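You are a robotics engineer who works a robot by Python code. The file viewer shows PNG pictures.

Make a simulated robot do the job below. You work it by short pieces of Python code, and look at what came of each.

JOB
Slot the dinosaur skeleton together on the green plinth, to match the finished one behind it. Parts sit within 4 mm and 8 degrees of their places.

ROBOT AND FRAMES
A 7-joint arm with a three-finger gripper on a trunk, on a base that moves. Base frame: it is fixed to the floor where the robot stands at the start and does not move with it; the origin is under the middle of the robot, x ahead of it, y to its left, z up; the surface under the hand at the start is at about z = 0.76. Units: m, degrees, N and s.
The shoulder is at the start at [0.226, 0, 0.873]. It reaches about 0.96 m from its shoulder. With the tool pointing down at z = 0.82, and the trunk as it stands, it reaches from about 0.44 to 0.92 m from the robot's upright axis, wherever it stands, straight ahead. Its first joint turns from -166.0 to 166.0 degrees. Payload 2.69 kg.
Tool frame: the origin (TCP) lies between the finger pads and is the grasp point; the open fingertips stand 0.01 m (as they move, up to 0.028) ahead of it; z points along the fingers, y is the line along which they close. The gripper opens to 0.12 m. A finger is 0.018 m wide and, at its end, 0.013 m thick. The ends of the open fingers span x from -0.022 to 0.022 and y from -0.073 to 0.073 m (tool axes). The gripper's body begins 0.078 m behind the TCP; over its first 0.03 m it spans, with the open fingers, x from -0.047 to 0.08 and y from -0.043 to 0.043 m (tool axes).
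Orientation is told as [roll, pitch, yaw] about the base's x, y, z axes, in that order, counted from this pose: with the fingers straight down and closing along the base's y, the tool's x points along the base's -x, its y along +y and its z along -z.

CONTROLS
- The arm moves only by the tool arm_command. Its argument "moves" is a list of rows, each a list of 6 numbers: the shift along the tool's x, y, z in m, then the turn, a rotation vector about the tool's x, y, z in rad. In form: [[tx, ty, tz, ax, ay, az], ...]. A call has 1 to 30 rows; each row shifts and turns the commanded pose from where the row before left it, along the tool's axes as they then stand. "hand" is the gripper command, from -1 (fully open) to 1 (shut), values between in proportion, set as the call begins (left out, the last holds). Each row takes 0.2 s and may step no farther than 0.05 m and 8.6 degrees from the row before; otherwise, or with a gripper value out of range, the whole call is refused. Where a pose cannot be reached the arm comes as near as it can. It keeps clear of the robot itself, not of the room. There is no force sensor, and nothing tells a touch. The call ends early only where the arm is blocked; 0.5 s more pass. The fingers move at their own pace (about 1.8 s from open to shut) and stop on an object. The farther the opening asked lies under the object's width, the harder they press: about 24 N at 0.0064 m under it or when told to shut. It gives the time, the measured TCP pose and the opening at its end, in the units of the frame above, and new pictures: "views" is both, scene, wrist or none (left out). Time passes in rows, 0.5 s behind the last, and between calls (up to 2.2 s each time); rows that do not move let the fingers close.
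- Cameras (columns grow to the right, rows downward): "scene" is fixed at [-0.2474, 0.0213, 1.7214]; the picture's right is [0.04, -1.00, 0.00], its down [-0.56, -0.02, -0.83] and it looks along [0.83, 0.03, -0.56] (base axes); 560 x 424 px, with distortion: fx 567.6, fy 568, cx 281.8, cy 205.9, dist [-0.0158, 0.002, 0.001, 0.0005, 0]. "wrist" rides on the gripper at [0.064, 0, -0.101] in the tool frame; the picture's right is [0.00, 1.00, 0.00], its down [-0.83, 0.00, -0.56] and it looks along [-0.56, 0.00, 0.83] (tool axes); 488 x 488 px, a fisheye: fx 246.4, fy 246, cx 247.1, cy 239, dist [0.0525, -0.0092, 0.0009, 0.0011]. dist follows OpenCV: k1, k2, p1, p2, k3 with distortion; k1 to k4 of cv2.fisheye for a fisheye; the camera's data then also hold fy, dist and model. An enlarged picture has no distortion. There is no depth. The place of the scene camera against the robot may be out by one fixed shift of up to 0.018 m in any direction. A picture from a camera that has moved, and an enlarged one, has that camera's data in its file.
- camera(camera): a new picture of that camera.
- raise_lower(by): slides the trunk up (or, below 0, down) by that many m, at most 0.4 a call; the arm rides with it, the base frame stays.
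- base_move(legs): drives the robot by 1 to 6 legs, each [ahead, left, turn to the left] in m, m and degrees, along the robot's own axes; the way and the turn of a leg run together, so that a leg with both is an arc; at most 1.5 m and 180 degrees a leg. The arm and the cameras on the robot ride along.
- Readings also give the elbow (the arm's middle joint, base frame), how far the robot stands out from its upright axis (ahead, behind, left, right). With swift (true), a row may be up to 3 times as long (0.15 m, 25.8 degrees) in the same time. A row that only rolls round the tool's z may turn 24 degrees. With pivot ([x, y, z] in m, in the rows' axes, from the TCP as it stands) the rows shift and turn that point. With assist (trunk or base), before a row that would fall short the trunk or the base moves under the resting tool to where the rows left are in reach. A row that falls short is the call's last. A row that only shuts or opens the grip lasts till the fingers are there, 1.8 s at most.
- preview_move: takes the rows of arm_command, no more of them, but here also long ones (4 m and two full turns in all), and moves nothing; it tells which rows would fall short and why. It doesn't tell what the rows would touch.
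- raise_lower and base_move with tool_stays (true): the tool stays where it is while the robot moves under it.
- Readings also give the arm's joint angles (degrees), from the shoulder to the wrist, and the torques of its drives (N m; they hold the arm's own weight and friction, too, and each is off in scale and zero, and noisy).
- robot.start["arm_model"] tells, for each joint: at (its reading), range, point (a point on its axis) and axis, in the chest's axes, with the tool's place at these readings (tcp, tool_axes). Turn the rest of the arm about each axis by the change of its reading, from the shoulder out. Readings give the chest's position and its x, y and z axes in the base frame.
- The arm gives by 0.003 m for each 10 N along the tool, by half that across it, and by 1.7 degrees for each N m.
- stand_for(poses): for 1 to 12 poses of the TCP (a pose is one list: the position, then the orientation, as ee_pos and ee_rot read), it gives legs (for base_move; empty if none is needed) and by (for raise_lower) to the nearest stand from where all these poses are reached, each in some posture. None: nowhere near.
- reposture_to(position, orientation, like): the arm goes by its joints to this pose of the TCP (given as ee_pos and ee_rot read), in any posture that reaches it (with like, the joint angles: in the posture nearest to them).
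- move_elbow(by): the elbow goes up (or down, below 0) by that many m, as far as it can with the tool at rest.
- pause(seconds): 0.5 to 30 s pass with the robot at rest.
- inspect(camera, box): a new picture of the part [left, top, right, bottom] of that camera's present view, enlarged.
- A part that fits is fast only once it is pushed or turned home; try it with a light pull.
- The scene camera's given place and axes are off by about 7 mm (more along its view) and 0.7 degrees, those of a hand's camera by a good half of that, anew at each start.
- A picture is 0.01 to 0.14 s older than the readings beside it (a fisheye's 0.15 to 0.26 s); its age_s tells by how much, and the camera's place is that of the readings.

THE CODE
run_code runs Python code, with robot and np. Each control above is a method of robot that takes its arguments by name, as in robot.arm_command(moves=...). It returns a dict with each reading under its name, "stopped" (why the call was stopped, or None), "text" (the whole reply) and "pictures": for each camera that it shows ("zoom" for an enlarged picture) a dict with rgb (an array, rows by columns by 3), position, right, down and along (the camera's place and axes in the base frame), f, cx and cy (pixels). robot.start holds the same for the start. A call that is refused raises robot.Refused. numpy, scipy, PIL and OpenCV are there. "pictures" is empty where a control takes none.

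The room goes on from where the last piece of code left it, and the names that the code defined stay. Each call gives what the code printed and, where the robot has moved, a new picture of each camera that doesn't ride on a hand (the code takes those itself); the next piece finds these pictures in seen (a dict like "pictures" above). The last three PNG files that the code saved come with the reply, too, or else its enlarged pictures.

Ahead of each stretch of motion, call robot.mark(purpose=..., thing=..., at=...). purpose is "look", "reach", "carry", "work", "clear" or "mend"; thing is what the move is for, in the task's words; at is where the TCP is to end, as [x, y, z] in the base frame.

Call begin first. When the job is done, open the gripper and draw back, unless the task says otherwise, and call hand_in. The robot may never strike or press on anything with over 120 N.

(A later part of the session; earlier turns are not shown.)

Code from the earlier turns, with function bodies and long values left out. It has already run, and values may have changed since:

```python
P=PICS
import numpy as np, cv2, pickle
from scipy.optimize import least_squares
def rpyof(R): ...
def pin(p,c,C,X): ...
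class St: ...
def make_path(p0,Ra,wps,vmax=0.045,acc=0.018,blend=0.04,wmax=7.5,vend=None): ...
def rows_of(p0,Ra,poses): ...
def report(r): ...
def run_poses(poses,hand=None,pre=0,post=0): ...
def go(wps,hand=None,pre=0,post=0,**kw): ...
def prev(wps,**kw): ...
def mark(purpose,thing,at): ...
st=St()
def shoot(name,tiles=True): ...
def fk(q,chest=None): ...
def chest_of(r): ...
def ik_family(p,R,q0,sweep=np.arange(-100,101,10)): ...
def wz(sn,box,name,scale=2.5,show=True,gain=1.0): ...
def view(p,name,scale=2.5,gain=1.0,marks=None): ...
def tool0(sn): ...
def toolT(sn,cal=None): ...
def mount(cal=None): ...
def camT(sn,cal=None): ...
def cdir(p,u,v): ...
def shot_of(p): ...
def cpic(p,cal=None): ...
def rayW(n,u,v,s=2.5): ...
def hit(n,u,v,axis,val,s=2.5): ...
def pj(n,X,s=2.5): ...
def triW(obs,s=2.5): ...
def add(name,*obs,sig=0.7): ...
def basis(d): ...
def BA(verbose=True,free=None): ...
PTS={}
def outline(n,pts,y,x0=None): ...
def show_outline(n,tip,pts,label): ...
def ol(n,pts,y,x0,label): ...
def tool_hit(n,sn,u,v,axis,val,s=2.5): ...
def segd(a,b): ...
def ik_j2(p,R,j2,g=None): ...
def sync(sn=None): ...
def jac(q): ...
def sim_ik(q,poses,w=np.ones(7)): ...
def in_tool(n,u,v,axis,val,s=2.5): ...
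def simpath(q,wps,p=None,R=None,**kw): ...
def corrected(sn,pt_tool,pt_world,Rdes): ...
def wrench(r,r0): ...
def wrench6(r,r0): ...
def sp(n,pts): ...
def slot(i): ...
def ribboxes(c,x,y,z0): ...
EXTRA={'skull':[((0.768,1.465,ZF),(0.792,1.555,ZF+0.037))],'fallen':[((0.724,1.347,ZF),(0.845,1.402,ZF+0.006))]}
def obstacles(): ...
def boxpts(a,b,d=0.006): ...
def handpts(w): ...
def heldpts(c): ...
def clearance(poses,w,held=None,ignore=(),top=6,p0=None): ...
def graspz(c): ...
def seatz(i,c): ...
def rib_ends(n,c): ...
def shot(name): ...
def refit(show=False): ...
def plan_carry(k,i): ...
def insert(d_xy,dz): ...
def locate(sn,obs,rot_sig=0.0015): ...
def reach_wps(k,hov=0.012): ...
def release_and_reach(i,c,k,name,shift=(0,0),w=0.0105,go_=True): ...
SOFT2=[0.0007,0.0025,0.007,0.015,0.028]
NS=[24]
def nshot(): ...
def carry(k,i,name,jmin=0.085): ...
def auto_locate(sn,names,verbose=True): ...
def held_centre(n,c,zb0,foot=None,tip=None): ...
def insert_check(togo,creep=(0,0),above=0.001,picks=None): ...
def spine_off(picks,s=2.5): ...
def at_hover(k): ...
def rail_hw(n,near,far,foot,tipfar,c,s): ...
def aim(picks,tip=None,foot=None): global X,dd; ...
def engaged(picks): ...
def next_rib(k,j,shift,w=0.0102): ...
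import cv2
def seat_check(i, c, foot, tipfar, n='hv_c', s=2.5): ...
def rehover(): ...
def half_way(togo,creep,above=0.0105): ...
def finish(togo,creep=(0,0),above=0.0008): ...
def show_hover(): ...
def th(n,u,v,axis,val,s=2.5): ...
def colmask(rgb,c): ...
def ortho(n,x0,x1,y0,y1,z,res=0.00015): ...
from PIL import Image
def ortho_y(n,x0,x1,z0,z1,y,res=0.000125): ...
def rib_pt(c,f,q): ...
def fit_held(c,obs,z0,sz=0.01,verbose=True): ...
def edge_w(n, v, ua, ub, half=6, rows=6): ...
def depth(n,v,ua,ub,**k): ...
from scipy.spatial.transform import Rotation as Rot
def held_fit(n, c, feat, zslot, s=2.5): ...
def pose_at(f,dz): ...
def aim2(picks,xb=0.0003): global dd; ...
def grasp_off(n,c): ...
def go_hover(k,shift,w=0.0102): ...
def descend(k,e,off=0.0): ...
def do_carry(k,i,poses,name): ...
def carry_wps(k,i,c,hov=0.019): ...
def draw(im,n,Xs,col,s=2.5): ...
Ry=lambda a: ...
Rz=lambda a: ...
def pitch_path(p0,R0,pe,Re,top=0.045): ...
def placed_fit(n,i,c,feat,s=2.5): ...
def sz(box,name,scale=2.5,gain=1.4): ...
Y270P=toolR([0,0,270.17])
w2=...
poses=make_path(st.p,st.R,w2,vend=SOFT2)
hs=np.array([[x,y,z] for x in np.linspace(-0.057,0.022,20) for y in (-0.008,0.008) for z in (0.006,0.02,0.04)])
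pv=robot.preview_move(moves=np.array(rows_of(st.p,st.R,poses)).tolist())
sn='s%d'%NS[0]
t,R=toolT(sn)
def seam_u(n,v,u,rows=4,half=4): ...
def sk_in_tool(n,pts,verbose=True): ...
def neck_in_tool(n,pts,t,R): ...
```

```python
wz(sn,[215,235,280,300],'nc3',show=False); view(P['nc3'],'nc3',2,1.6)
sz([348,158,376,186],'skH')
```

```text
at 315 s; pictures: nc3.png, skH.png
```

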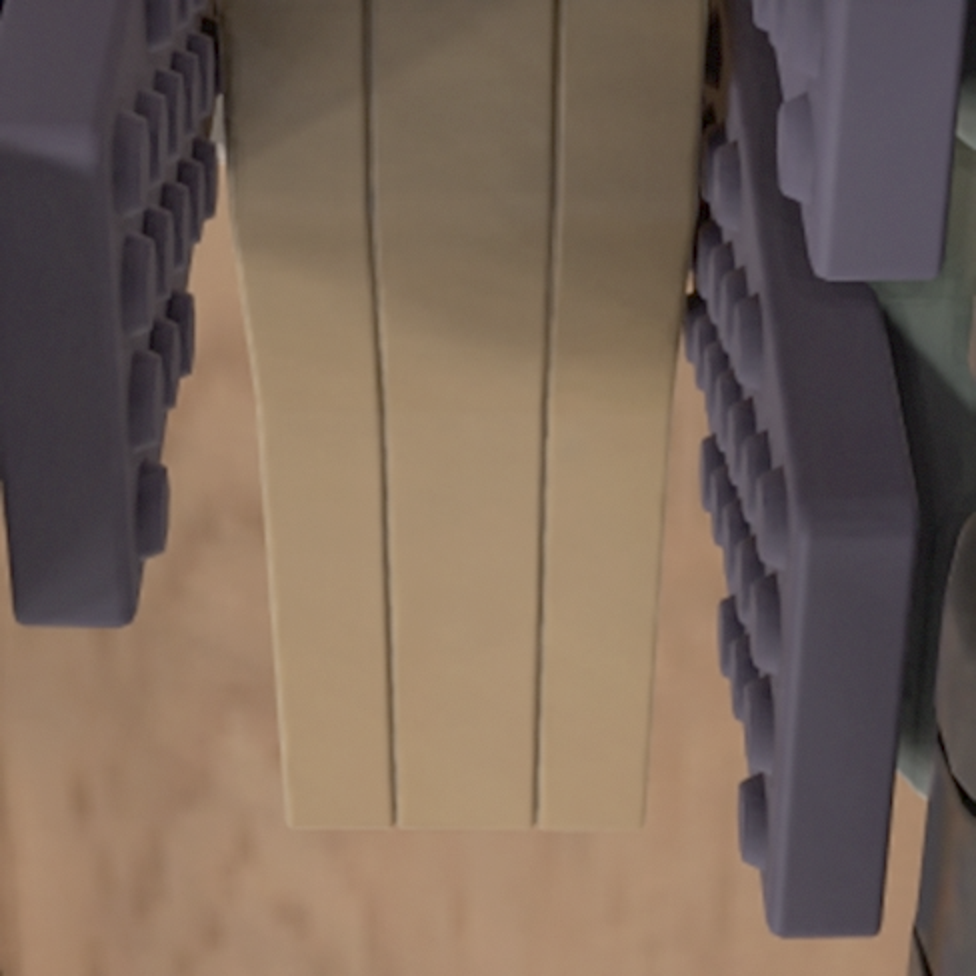

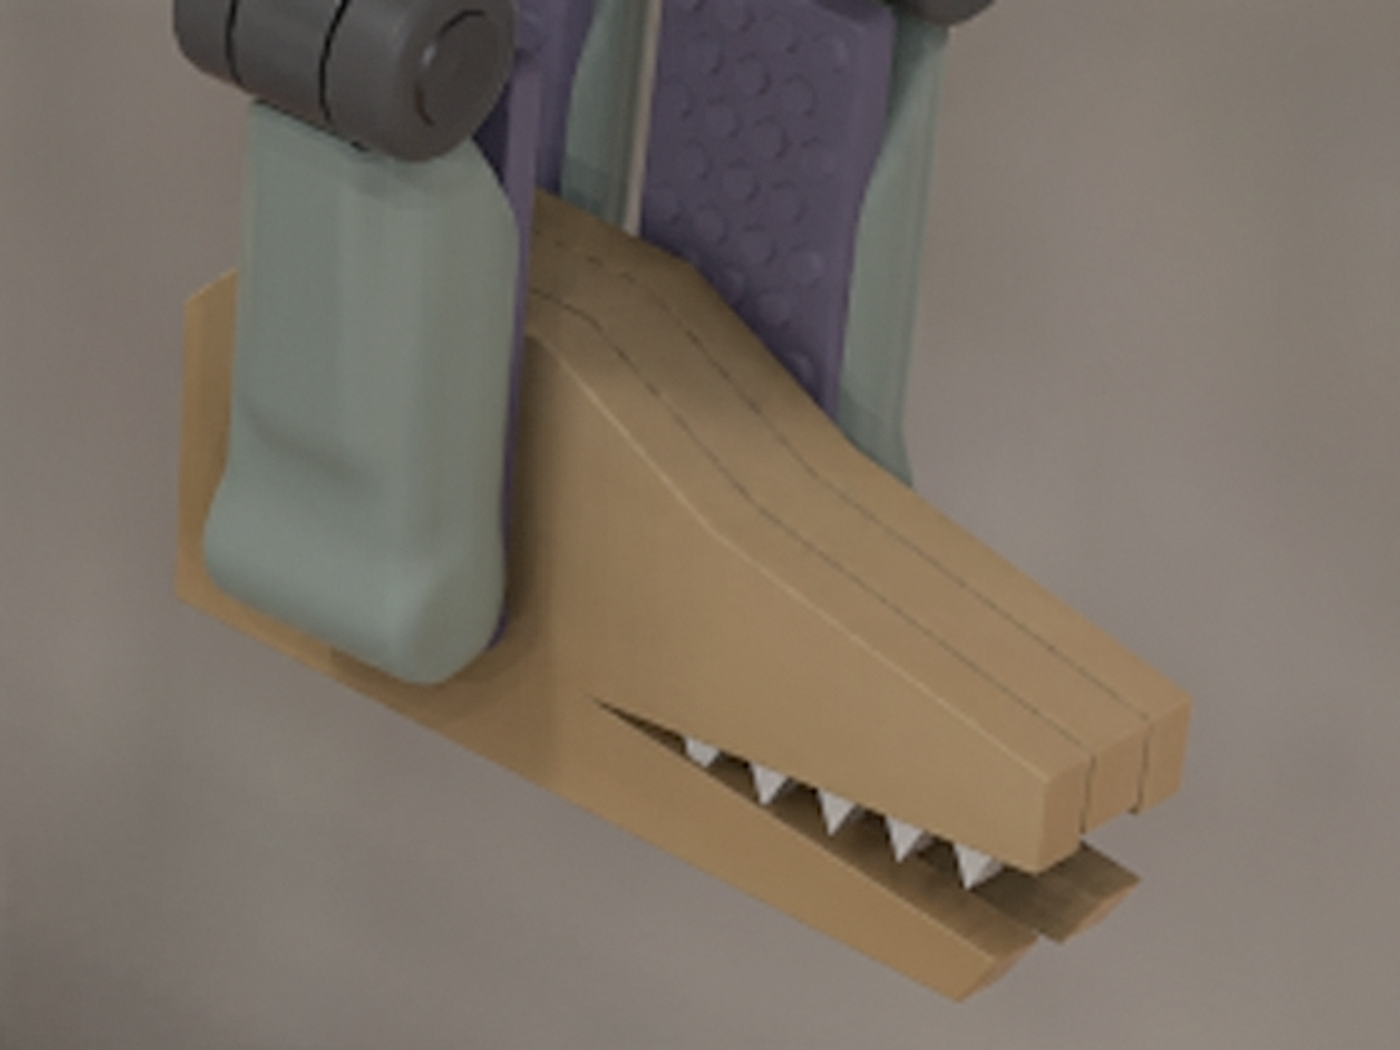

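```python
SK=dict(backbot=(0,0),seam=(-1.2,14.3),backtop=(-2.0,23.8),topB=(8.3,34.3),topF=(30.3,34.3),brow=(46.2,26.5),noseT=(76.6,21.5),noseB=(77.2,13.5),jawB=(72.5,0))
def sk_pt(f,q):
    s_,h=np.array(SK[f])/1000; x0,z0,al=q; s_-=0.0204   # origin: pocket's mouth centre; al>0: nose down
    return np.array([x0-s_*np.cos(al)-h*np.sin(al),0,z0+s_*np.sin(al)-h*np.cos(al)])
def sk_fit(obs,q0=(0,0.04,0),sz_=0.002):
    c0,C0=mount()
    def res(q):
        out=[]
        for n,f,v,s in obs:
            Xp=sk_pt(f,q); vv=(pin(P[n],c0,C0,Xp)[0,1]+0.5)*s; out.append((vv-v)/P[n]['f']/s*np.linalg.norm(Xp-c0)/0.0001)
        return np.array(out+[(q[1]-q0[1])/sz_])
    so=least_squares(res,q0,x_scale=[0.001,0.001,0.01]); C=np.linalg.inv(so.jac.T@so.jac)
    print('x %.2f z %.2f pitch %.2f'%(so.x[0]*1000,so.x[1]*1000,np.degrees(so.x[2])),'sd',(np.sqrt(np.diag(C))*[1000,1000,57.3]).round(2),'res',(res(so.x)[:-1]*0.1).round(2)); return so.x
sk_fit([('kh2','backbot',84,2.5),('kh2','seam',148,2.5),('kh2','backtop',193,2.5),('kh2','topB',578,2.5),('kh','noseT',994,2.5)],(0,0.0895,0))
sk_fit([('kg','backbot',420,2.5),('kg','seam',467,2.5),('kg','backtop',502,2.5),('kg','topB',710,2.5)])
sk_fit([('kg2','backbot',293,2.5),('kg2','seam',348,2.5),('kg2','backtop',392,2.5),('kg2','topB',641,2.5)])
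qs=sk_fit([('nc','backbot',775,2.5),('nc','seam',907,2.5),('nc','backtop',1005,2.5),('nc2','topB',343,2),('nc3','noseT',829,2)])
pk=dict(backbot=(175,595),backtop=(186,303),topF=(545,346),brow=(718,532),noseT=(1045,781),noseB=(1037,873),jawB=(958,1002))
A=np.array([hit('skH',*v,0,0.8707-0.00815)[1:] for v in pk.values()]); B=np.array([[-(SK[k][0]-20.4)/1000,SK[k][1]/1000] for k in pk])
def rs_(q): 
    c,s=np.cos(q[2]),np.sin(q[2]); return ((B@np.array([[c,s],[-s,c]])+q[:2])-A).ravel()*1000
so=least_squares(rs_,[0.664,0.94,0],x_scale=[0.001,0.001,0.01]); print('scene: mouth centre y,z',so.x[:2].round(4),'nose down',np.degrees(so.x[2]).round(2),rs_(so.x).round(1))
print('wrist: mouth centre',(t+R@np.array([qs[0],0,qs[1]])).round(4))
print('nose y',[(th('nc3',u,820,2,sk_pt('noseT',qs)[2],2)[1]*1000).round(2) for u in (394.5,535)],'topB',[(th('nc2',u,343,2,sk_pt('topB',qs)[2],2)[1]*1000).round(2) for u in (359,564)])
```

```text
x -0.71 z 89.81 pitch -0.10 sd [0.16 0.35 0.17] res [ 0.07 -0.07 -0.06  0.07 -0.01]
x 0.04 z 39.83 pitch 0.22 sd [0.32 1.12 0.38] res [ 0.02 -0.05  0.03 -0.  ]
x -0.35 z 38.23 pitch 0.12 sd [0.32 1.11 0.38] res [-0.03  0.04  0.02 -0.04]
x -0.09 z 39.69 pitch 2.43 sd [0.18 0.3  0.16] res [-0.04 -0.03  0.12 -0.07  0.01]
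scene: mouth centre y,z [0.666  0.9396] nose down 2.5 [ 0.2  0.   0.1  0.3 -0.5 -0.2  0.4 -0.5  0.1  0.7 -0.   0.  -0.3 -0.3]
wrist: mouth centre [0.8715 0.6651 0.9399]
nose y [np.float64(-3.47), np.float64(2.92)] topB [np.float64(-3.35), np.float64(3.1)]
at 315 s; pictures: none, as the robot has not moved
```

```python
print('rib2 tip by wrist',hit('nw',606,601,2,0.8927).round(4),'rib3',hit('nw',604,462,2,0.909).round(4),'rib1',hit('nw',607,698,2,0.8807).round(4),'spine',hit('nw',605,412,2,0.861).round(4))
print('plinth corners',hit('nw',474,712,2,0.779).round(4),hit('nw',742,712,2,0.779).round(4),PTS['gFRt'],PTS['gBRt'])
r_=robot.inspect(camera='scene',box=[336,160,376,208]); P['skN']=r_['pictures']['zoom']
im=np.clip(cv2.resize(P['skN']['rgb'],None,fx=2.5,fy=2.5,interpolation=cv2.INTER_CUBIC)*1.4,0,255).astype(np.uint8)
draw(im,'skN',[t+R@(sk_pt(f,qs)+[0,-0.0083,0]) for f in ['jawB','backbot','backtop','topB','topF','brow','noseT','noseB']],(255,255,0))
neck=[(0.6909,0.8646),(0.6773,0.8838),(0.6773,0.9013),(0.6753,0.9035),(0.6553,0.9035),(0.6533,0.9013),(0.6533,0.885)]
draw(im,'skN',[(0.8684,y,z) for y,z in neck],(0,255,255))
for y,z in [(0.7275,0.8927),(0.7495,0.909)]: draw(im,'skN',[(0.8714+a,y+b,z) for a,b in [(-0.0027,-0.003),(-0.0027,0.003),(0.0027,0.003),(0.0027,-0.003),(-0.0027,-0.003)]],(0,255,255))
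Image.fromarray(im).save('ov.png')
```

```text
rib2 tip by wrist [0.8711 0.7265 0.8927] rib3 [0.8708 0.7492 0.909 ] rib1 [0.8714 0.7048 0.8807] spine [0.8707 0.7643 0.861 ]
plinth corners [0.8168 0.6871 0.779 ] [0.926  0.6875 0.779 ] [0.8166 0.6868 0.779 ] [0.9258 0.6871 0.7791]
at 315 s; pictures: ov.png
```

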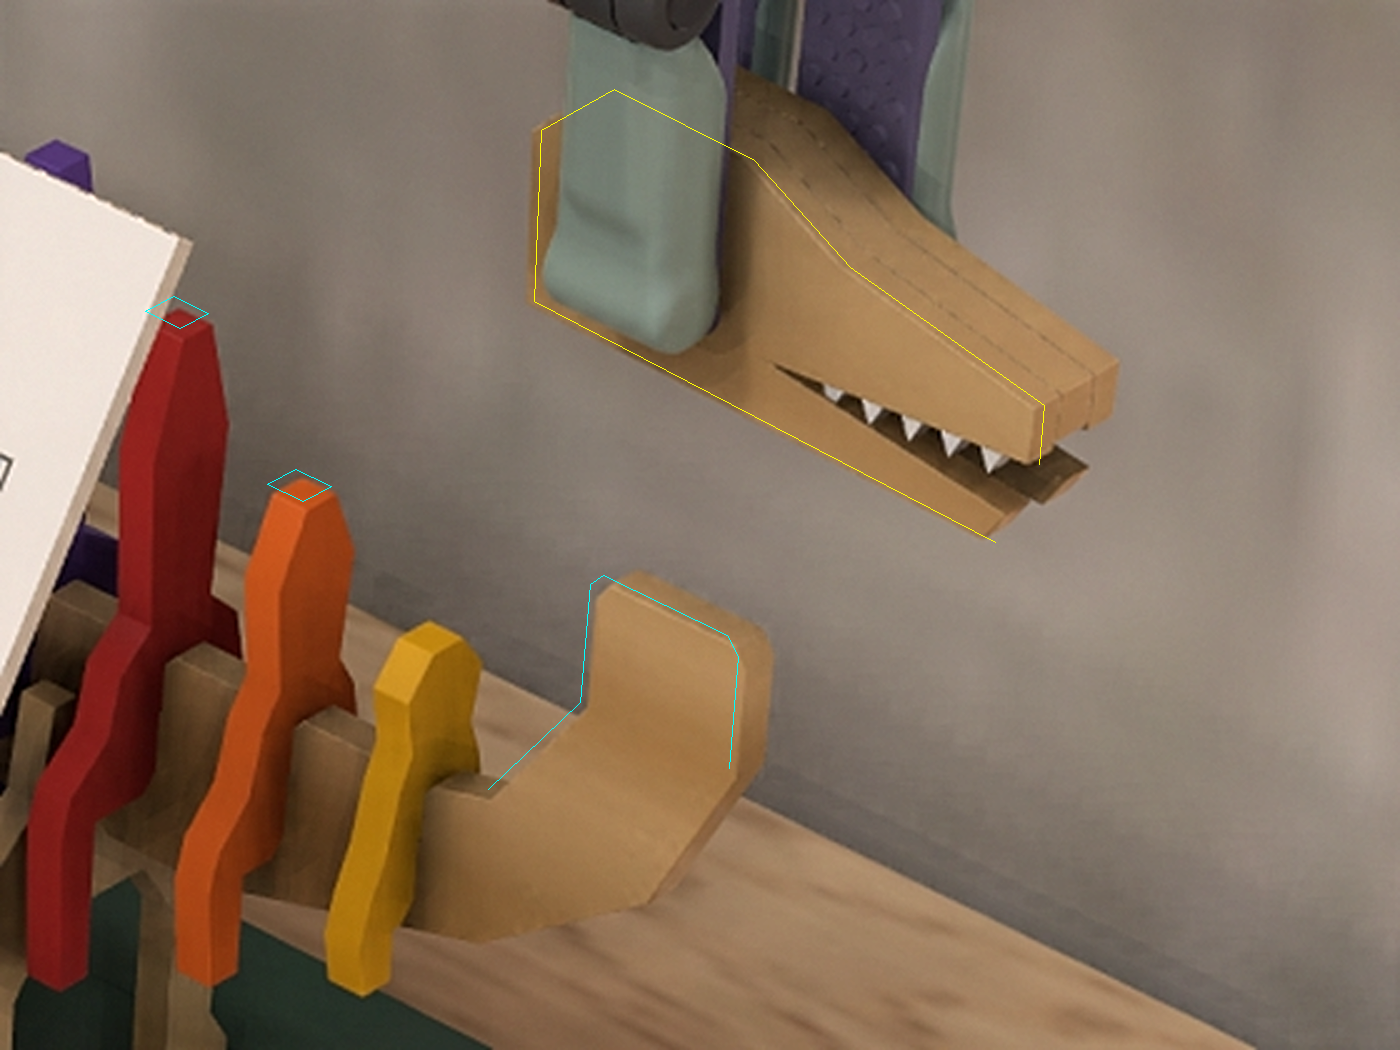

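```python
P['nc_old']=P['nc']
sn=nshot(); wz(sn,[215,130,280,195],'nc',show=False); view(P['nc'],'nc',2.5,1.6); print(toolT(sn)[0],P['nc'].get('age_s'),P['nc_old'].get('age_s'),P['skN'].get('age_s'))
print(np.abs(P['nc']['rgb'].astype(int)-P['nc_old']['rgb']).mean())
c0,C0=mount(); print(c0,C0)
```

```text
[0.8714 0.6651 0.9796] 0.227 0.227 0.026
3.7488228410821463
[ 0.0637  0.0009 -0.0972] [[ 0.0003 -0.8318 -0.5551]
 [ 1.      0.0023 -0.0028]
 [ 0.0036 -0.5551  0.8318]]
at 315 s; pictures: nc.png
```

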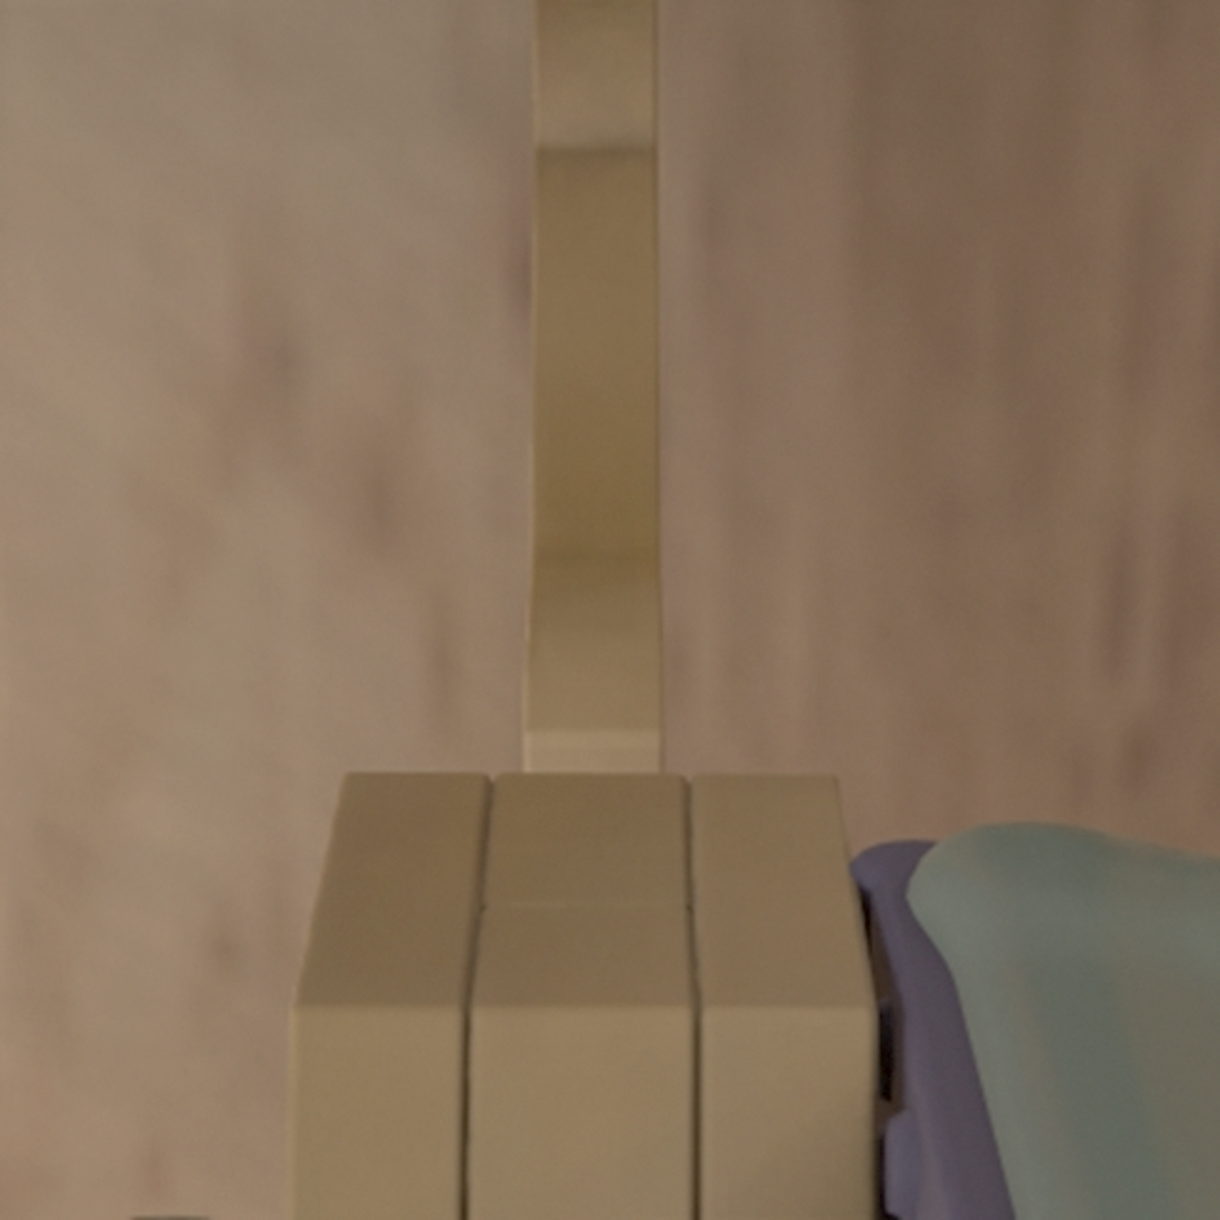

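```python
XS=np.array([qs[0],-0.00015,qs[1]]); Mc=st.p+st.R@XS
R2=Rz(0.25)@st.R@Ry(-2.45)
def sk_pose(f,d): 
    Rk=st.R@Rot.from_rotvec(Rot.from_matrix(st.R.T@R2).as_rotvec()*f).as_matrix(); return (Mc+np.array(d)-Rk@XS,Rk)
dz=0.9399-0.9030-0.0045
poses=[sk_pose(f,(0,-0.001*f,-z)) for f,z in [(0.2,0.003),(0.55,0.010),(0.9,0.018),(1,0.025),(1,0.0295),(1,0.0316),(1,dz)]]
r0=st.r; r=run_poses(poses,post=2); print('force',wrench(r,r0).round(1))
def sk_look():
    sn=nshot(); wz(sn,[215,130,280,195],'nc',show=False); view(P['nc'],'nc',2.5,1.6); wz(sn,[215,235,280,300],'nc3',show=False); wz(sn,[100,20,395,260],'nw',show=False)
    sz([340,172,372,204],'skN'); t,R=toolT(sn); print(t,(t-st.p)*1000,rpyof(R)); return t,R
t,R=sk_look(); view(P['nc3'],'nc3',2,1.6)
```

```text
t 317.0 meas [0.8715 0.6649 0.9456] [  0.2  -2.3 -89.4] | cmd [0.8707 0.6649 0.9461] [ -0.    -2.45 -89.58] | grip 0.0162 stopped None
   q [-4.1, 110.8, 95.1, 67.0, 68.1, 91.4, -154.8] elbow [0.687 0.984 1.148] trunk [-0.599, 0.014] tau [-0.19, 19.99, -9.25, -3.84, 0.15, -0.13, 0.0]
   EXTRA {"joints allow a turn about the tool's z of": [330.0, -20.0]}
force [-0.2  1.6  1. ]
[0.8716 0.6657 0.9463] [0.9399 0.8377 0.207 ] [  0.2053  -2.2992 -89.2912]
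at 317 s; pictures: scene, nc.png, skN.png, nc3.png
```

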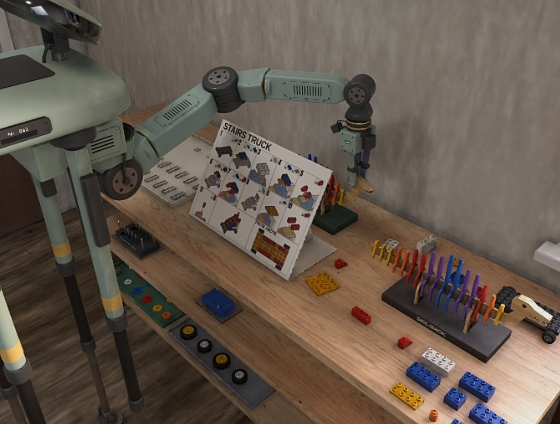

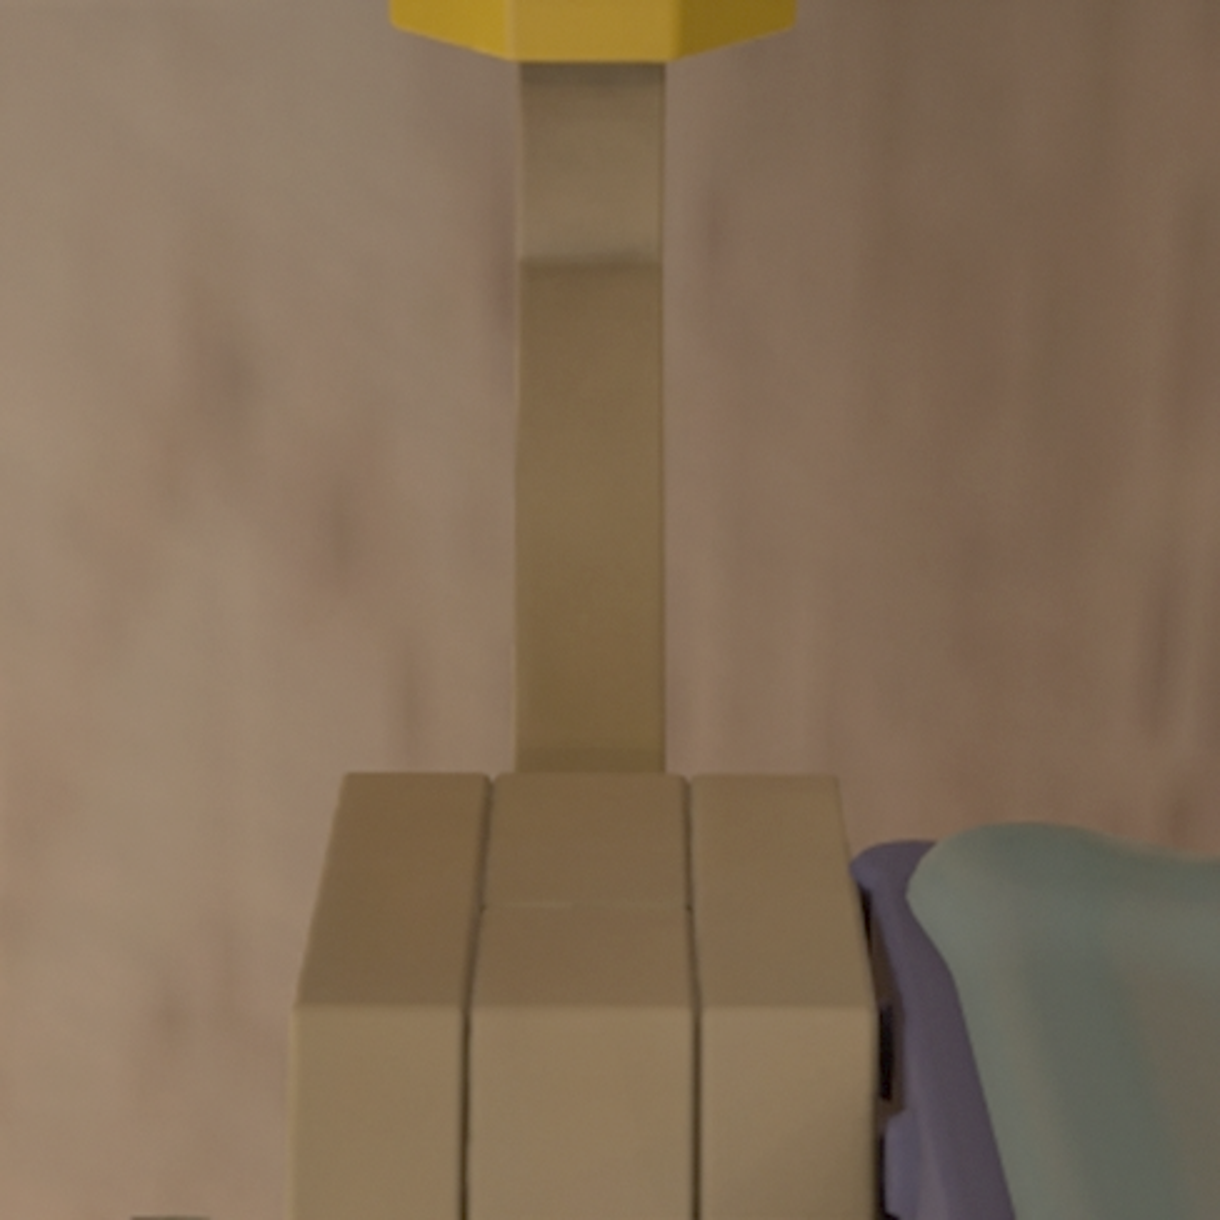

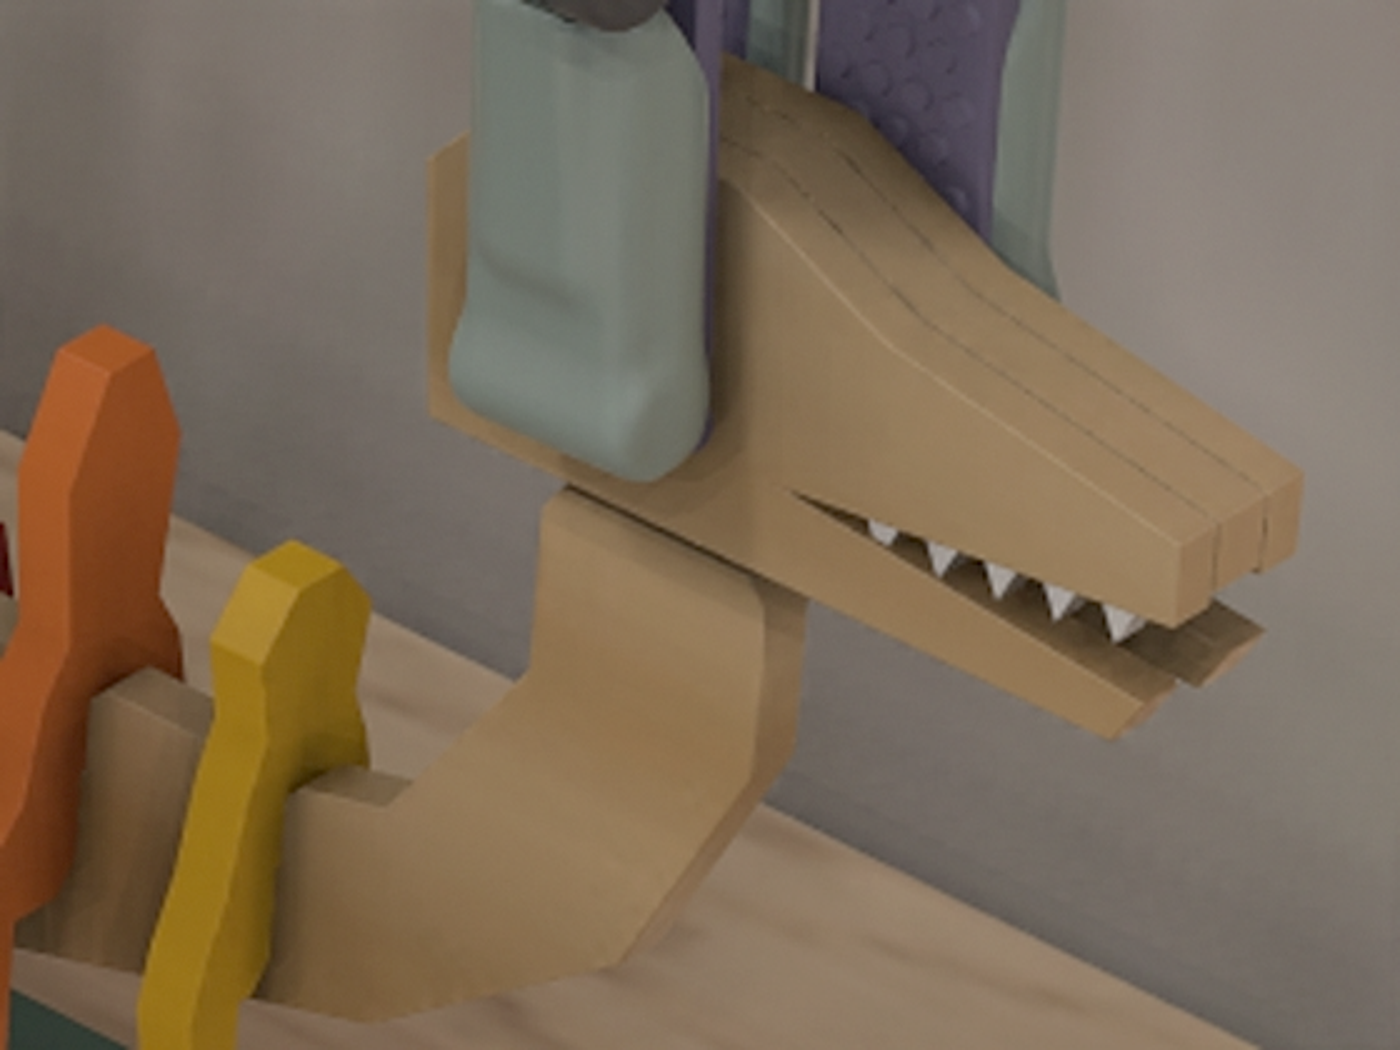

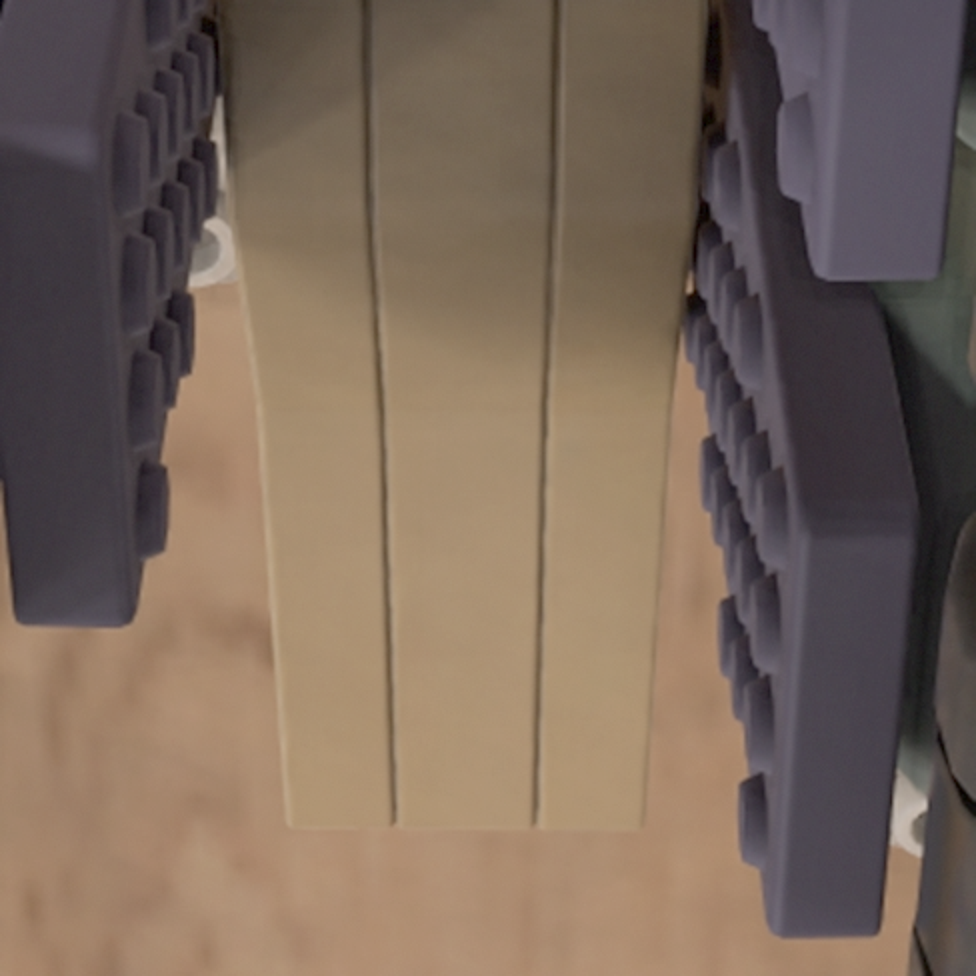

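```python
SKP=sk_in_tool('nc',[(800,488,687,0.0025),(1020,467,698,0.0243)])
NK=neck_in_tool('nc',[(150,519,664,0.8625),(290,519,662,0.8652),(500,517,663,0.874),(735,514,666,0.8828)],t,R)
print('wrist: crease',hit('nc',590,752,2,0.8833).round(4),'nape',hit('nc',590,261,2,0.8641).round(4),'backbot',(t+R@sk_pt('backbot',qs)).round(4))
xs=0.8714
print('scene: tab',{k:hit('skN',*v,0,xs-0.003).round(4)[1:].tolist() for k,v in dict(tabBt=(543,515),topB=(562,492),topF=(750,572),tabFt=(763,600),tabB=(529,674),tabF=(751,779),nape=(388,806)).items()})
pk=dict(backbot=(431,414),backtop=(428,160),topF=(740,190),brow=(890,345),noseT=(1180,540),noseB=(1174,628),jawB=(1114,740))
A=np.array([hit('skN',*v,0,xs-0.00815)[1:] for v in pk.values()]); B=np.array([[-(SK[k][0]-20.4)/1000,SK[k][1]/1000] for k in pk]); print(A.round(4))
so=least_squares(rs_,[0.664,0.94,0],x_scale=[0.001,0.001,0.01]); print('scene: mouth centre y,z',so.x[:2].round(4),'nose down',np.degrees(so.x[2]).round(2),rs_(so.x).round(1))
print('model check', {k:hit('skM',*v,0,0.7588-0.003).round(4)[1:].tolist() for k,v in dict(nape=(414,623),chin=(608,753)).items()}, 'mine chin',hit('skN',618,963,0,xs-0.003).round(4))
```

```text
[[19.86 -0.09 37.5   6.44]
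 [20.69 -0.1  15.7   6.48]]
[[31.48 -0.08 82.57  5.63]
 [26.7  -0.18 80.06  5.74]
 [20.69 -0.2  71.49  5.86]
 [14.08 -0.13 62.95  5.73]]
wrist: crease [0.8716 0.6768 0.8833] nape [0.8714 0.69   0.8641] backbot [0.8715 0.6845 0.9067]
scene: tab {'tabBt': [0.6762, 0.8986], 'topB': [0.6744, 0.9017], 'topF': [0.6543, 0.9028], 'tabFt': [0.6527, 0.9008], 'tabB': [0.6763, 0.8829], 'tabF': [0.6523, 0.8835], 'nape': [0.6901, 0.8635]}
[[0.6847 0.9069]
 [0.6871 0.9304]
 [0.6549 0.9412]
 [0.6385 0.9337]
 [0.6081 0.9286]
 [0.6078 0.9204]
 [0.6125 0.9076]]
scene: mouth centre y,z [0.6644 0.9069] nose down -0.32 [ 0.1 -0.1 -0.2  0.2 -0.2  0.   0.3 -0.1  0.2  0.1 -0.1  0.3 -0.2 -0.4]
model check {'nape': [0.1528, 0.8642], 'chin': [0.1264, 0.8608]} mine chin [0.8684 0.6644 0.8596]
at 317 s; pictures: none, as the robot has not moved
```

```python
P['skN0']=P['skN']; P['nc0']=P['nc']
p=st.p.copy(); r0=st.r
r=run_poses([(p+[0,0,-z],st.R) for z in (0.0015,0.0035,0.005,0.006,0.0066)],post=2); print('force',wrench(r,r0).round(1))
t,R=sk_look()
def shift_of(a,b,box):
    A=cv2.cvtColor(P[a]['rgb'],cv2.COLOR_RGB2GRAY).astype(np.float32); B=cv2.cvtColor(P[b]['rgb'],cv2.COLOR_RGB2GRAY).astype(np.float32); l,tp,r_,bt=[int(x/2.5) for x in box]
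    T=A[tp:bt,l:r_]; m=cv2.matchTemplate(B,T,cv2.TM_CCOEFF_NORMED); _,mx,_,(x,y)=cv2.minMaxLoc(m)
    sub=lambda a,b,c:0.5*(a-c)/(a-2*b+c); dx=x+sub(*m[y,x-1:x+2])-l; dy=y+sub(*m[y-1:y+2,x])-tp
    k=1560/P[a]['f']; return np.round([dx*k,dy*k,mx],2)
print('yellow rib moved (right,down mm)',shift_of('skN0','skN',(190,520,420,830)),'nose',shift_of('skN0','skN',(1000,430,1320,650)))
```

```text
t 318.5 meas [0.8707 0.6644 0.9397] [  0.2  -2.3 -89.4] | cmd [0.8707 0.6649 0.9395] [ -0.    -2.45 -89.58] | grip 0.0162 stopped None
   q [-4.2, 110.4, 95.4, 67.6, 68.4, 90.8, -155.1] elbow [0.689 0.986 1.144] trunk [-0.599, 0.014] tau [-0.21, 20.55, -9.56, -4.46, 0.05, -0.04, 0.12]
   EXTRA {"joints allow a turn about the tool's z of": [330.0, -20.0]}
force [-0.6  0.1 -1.1]
[0.8703 0.6652 0.9395] [-0.3847  0.271   0.0302] [  0.1994  -2.3386 -89.3465]
yellow rib moved (right,down mm) [-0.16  0.04  0.99] nose [-0.61  6.35  0.98]
at 319 s; pictures: scene, nc.png, skN.png
```

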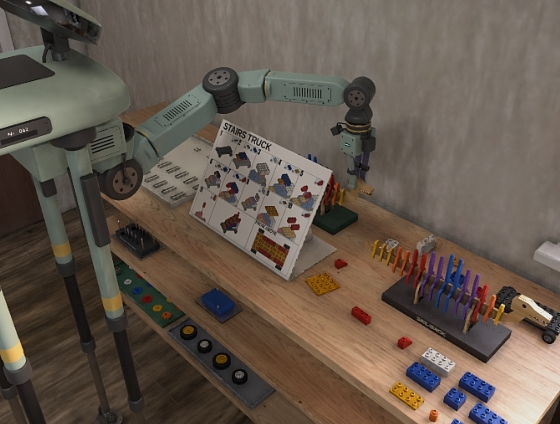

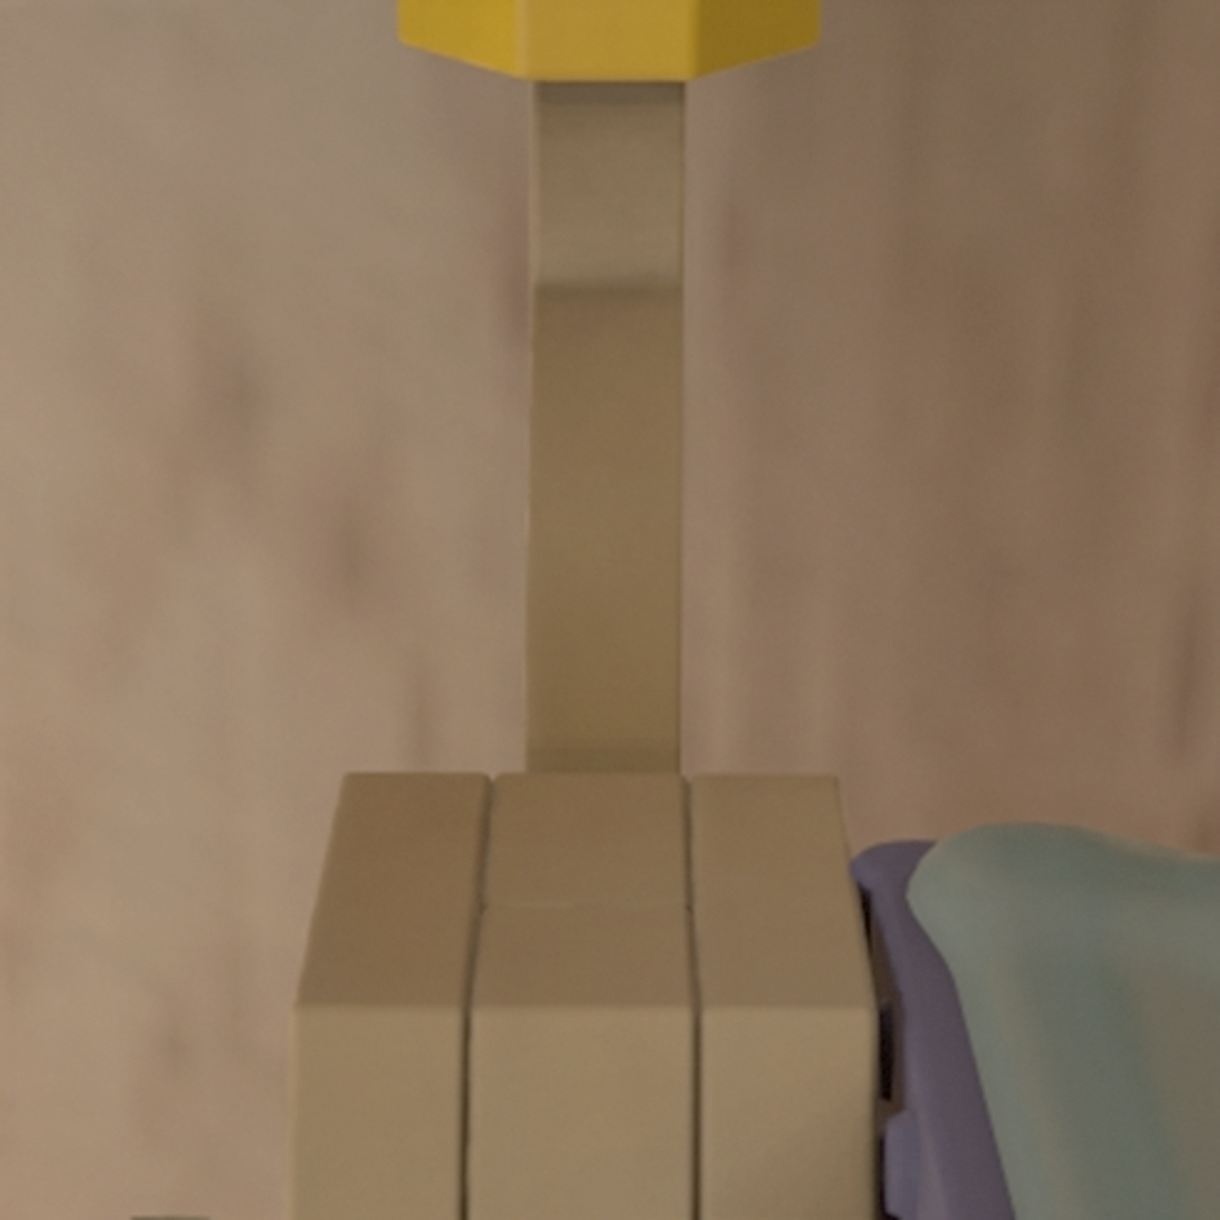

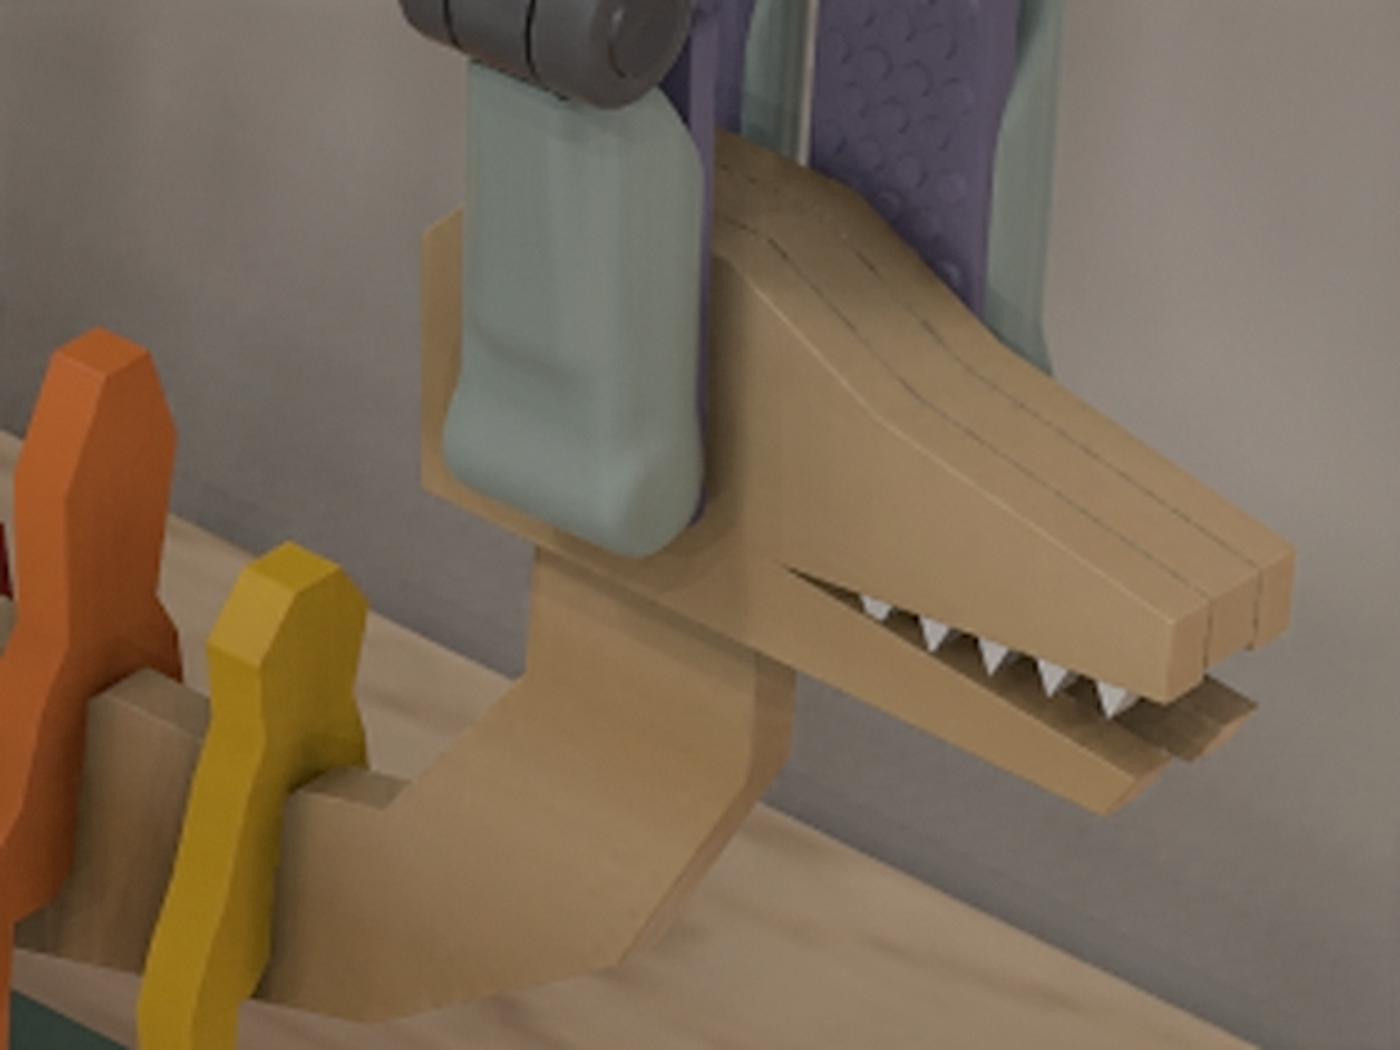

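```python
import inspect as _i
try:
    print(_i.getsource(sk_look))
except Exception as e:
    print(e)
import dis
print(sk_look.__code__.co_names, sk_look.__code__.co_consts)
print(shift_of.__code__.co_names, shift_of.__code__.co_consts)
r=sk_look()
print(r)
```

```text
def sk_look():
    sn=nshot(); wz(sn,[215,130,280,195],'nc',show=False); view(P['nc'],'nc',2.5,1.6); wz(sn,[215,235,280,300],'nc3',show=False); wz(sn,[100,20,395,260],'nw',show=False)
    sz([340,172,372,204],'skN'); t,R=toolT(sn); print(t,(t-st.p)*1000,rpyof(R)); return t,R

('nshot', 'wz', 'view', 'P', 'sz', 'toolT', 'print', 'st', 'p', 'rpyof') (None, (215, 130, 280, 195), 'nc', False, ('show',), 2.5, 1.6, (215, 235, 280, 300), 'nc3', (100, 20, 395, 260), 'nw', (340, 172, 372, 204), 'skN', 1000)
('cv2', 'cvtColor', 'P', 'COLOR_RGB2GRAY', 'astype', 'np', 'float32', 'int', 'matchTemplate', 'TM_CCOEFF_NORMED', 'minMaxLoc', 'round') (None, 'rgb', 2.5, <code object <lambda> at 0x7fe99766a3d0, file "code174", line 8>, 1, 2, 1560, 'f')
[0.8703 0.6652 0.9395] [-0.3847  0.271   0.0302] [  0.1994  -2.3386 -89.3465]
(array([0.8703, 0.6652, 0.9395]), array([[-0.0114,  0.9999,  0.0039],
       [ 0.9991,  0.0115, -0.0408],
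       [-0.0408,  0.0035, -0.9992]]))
at 319 s; pictures: nc.png, skN.png
```

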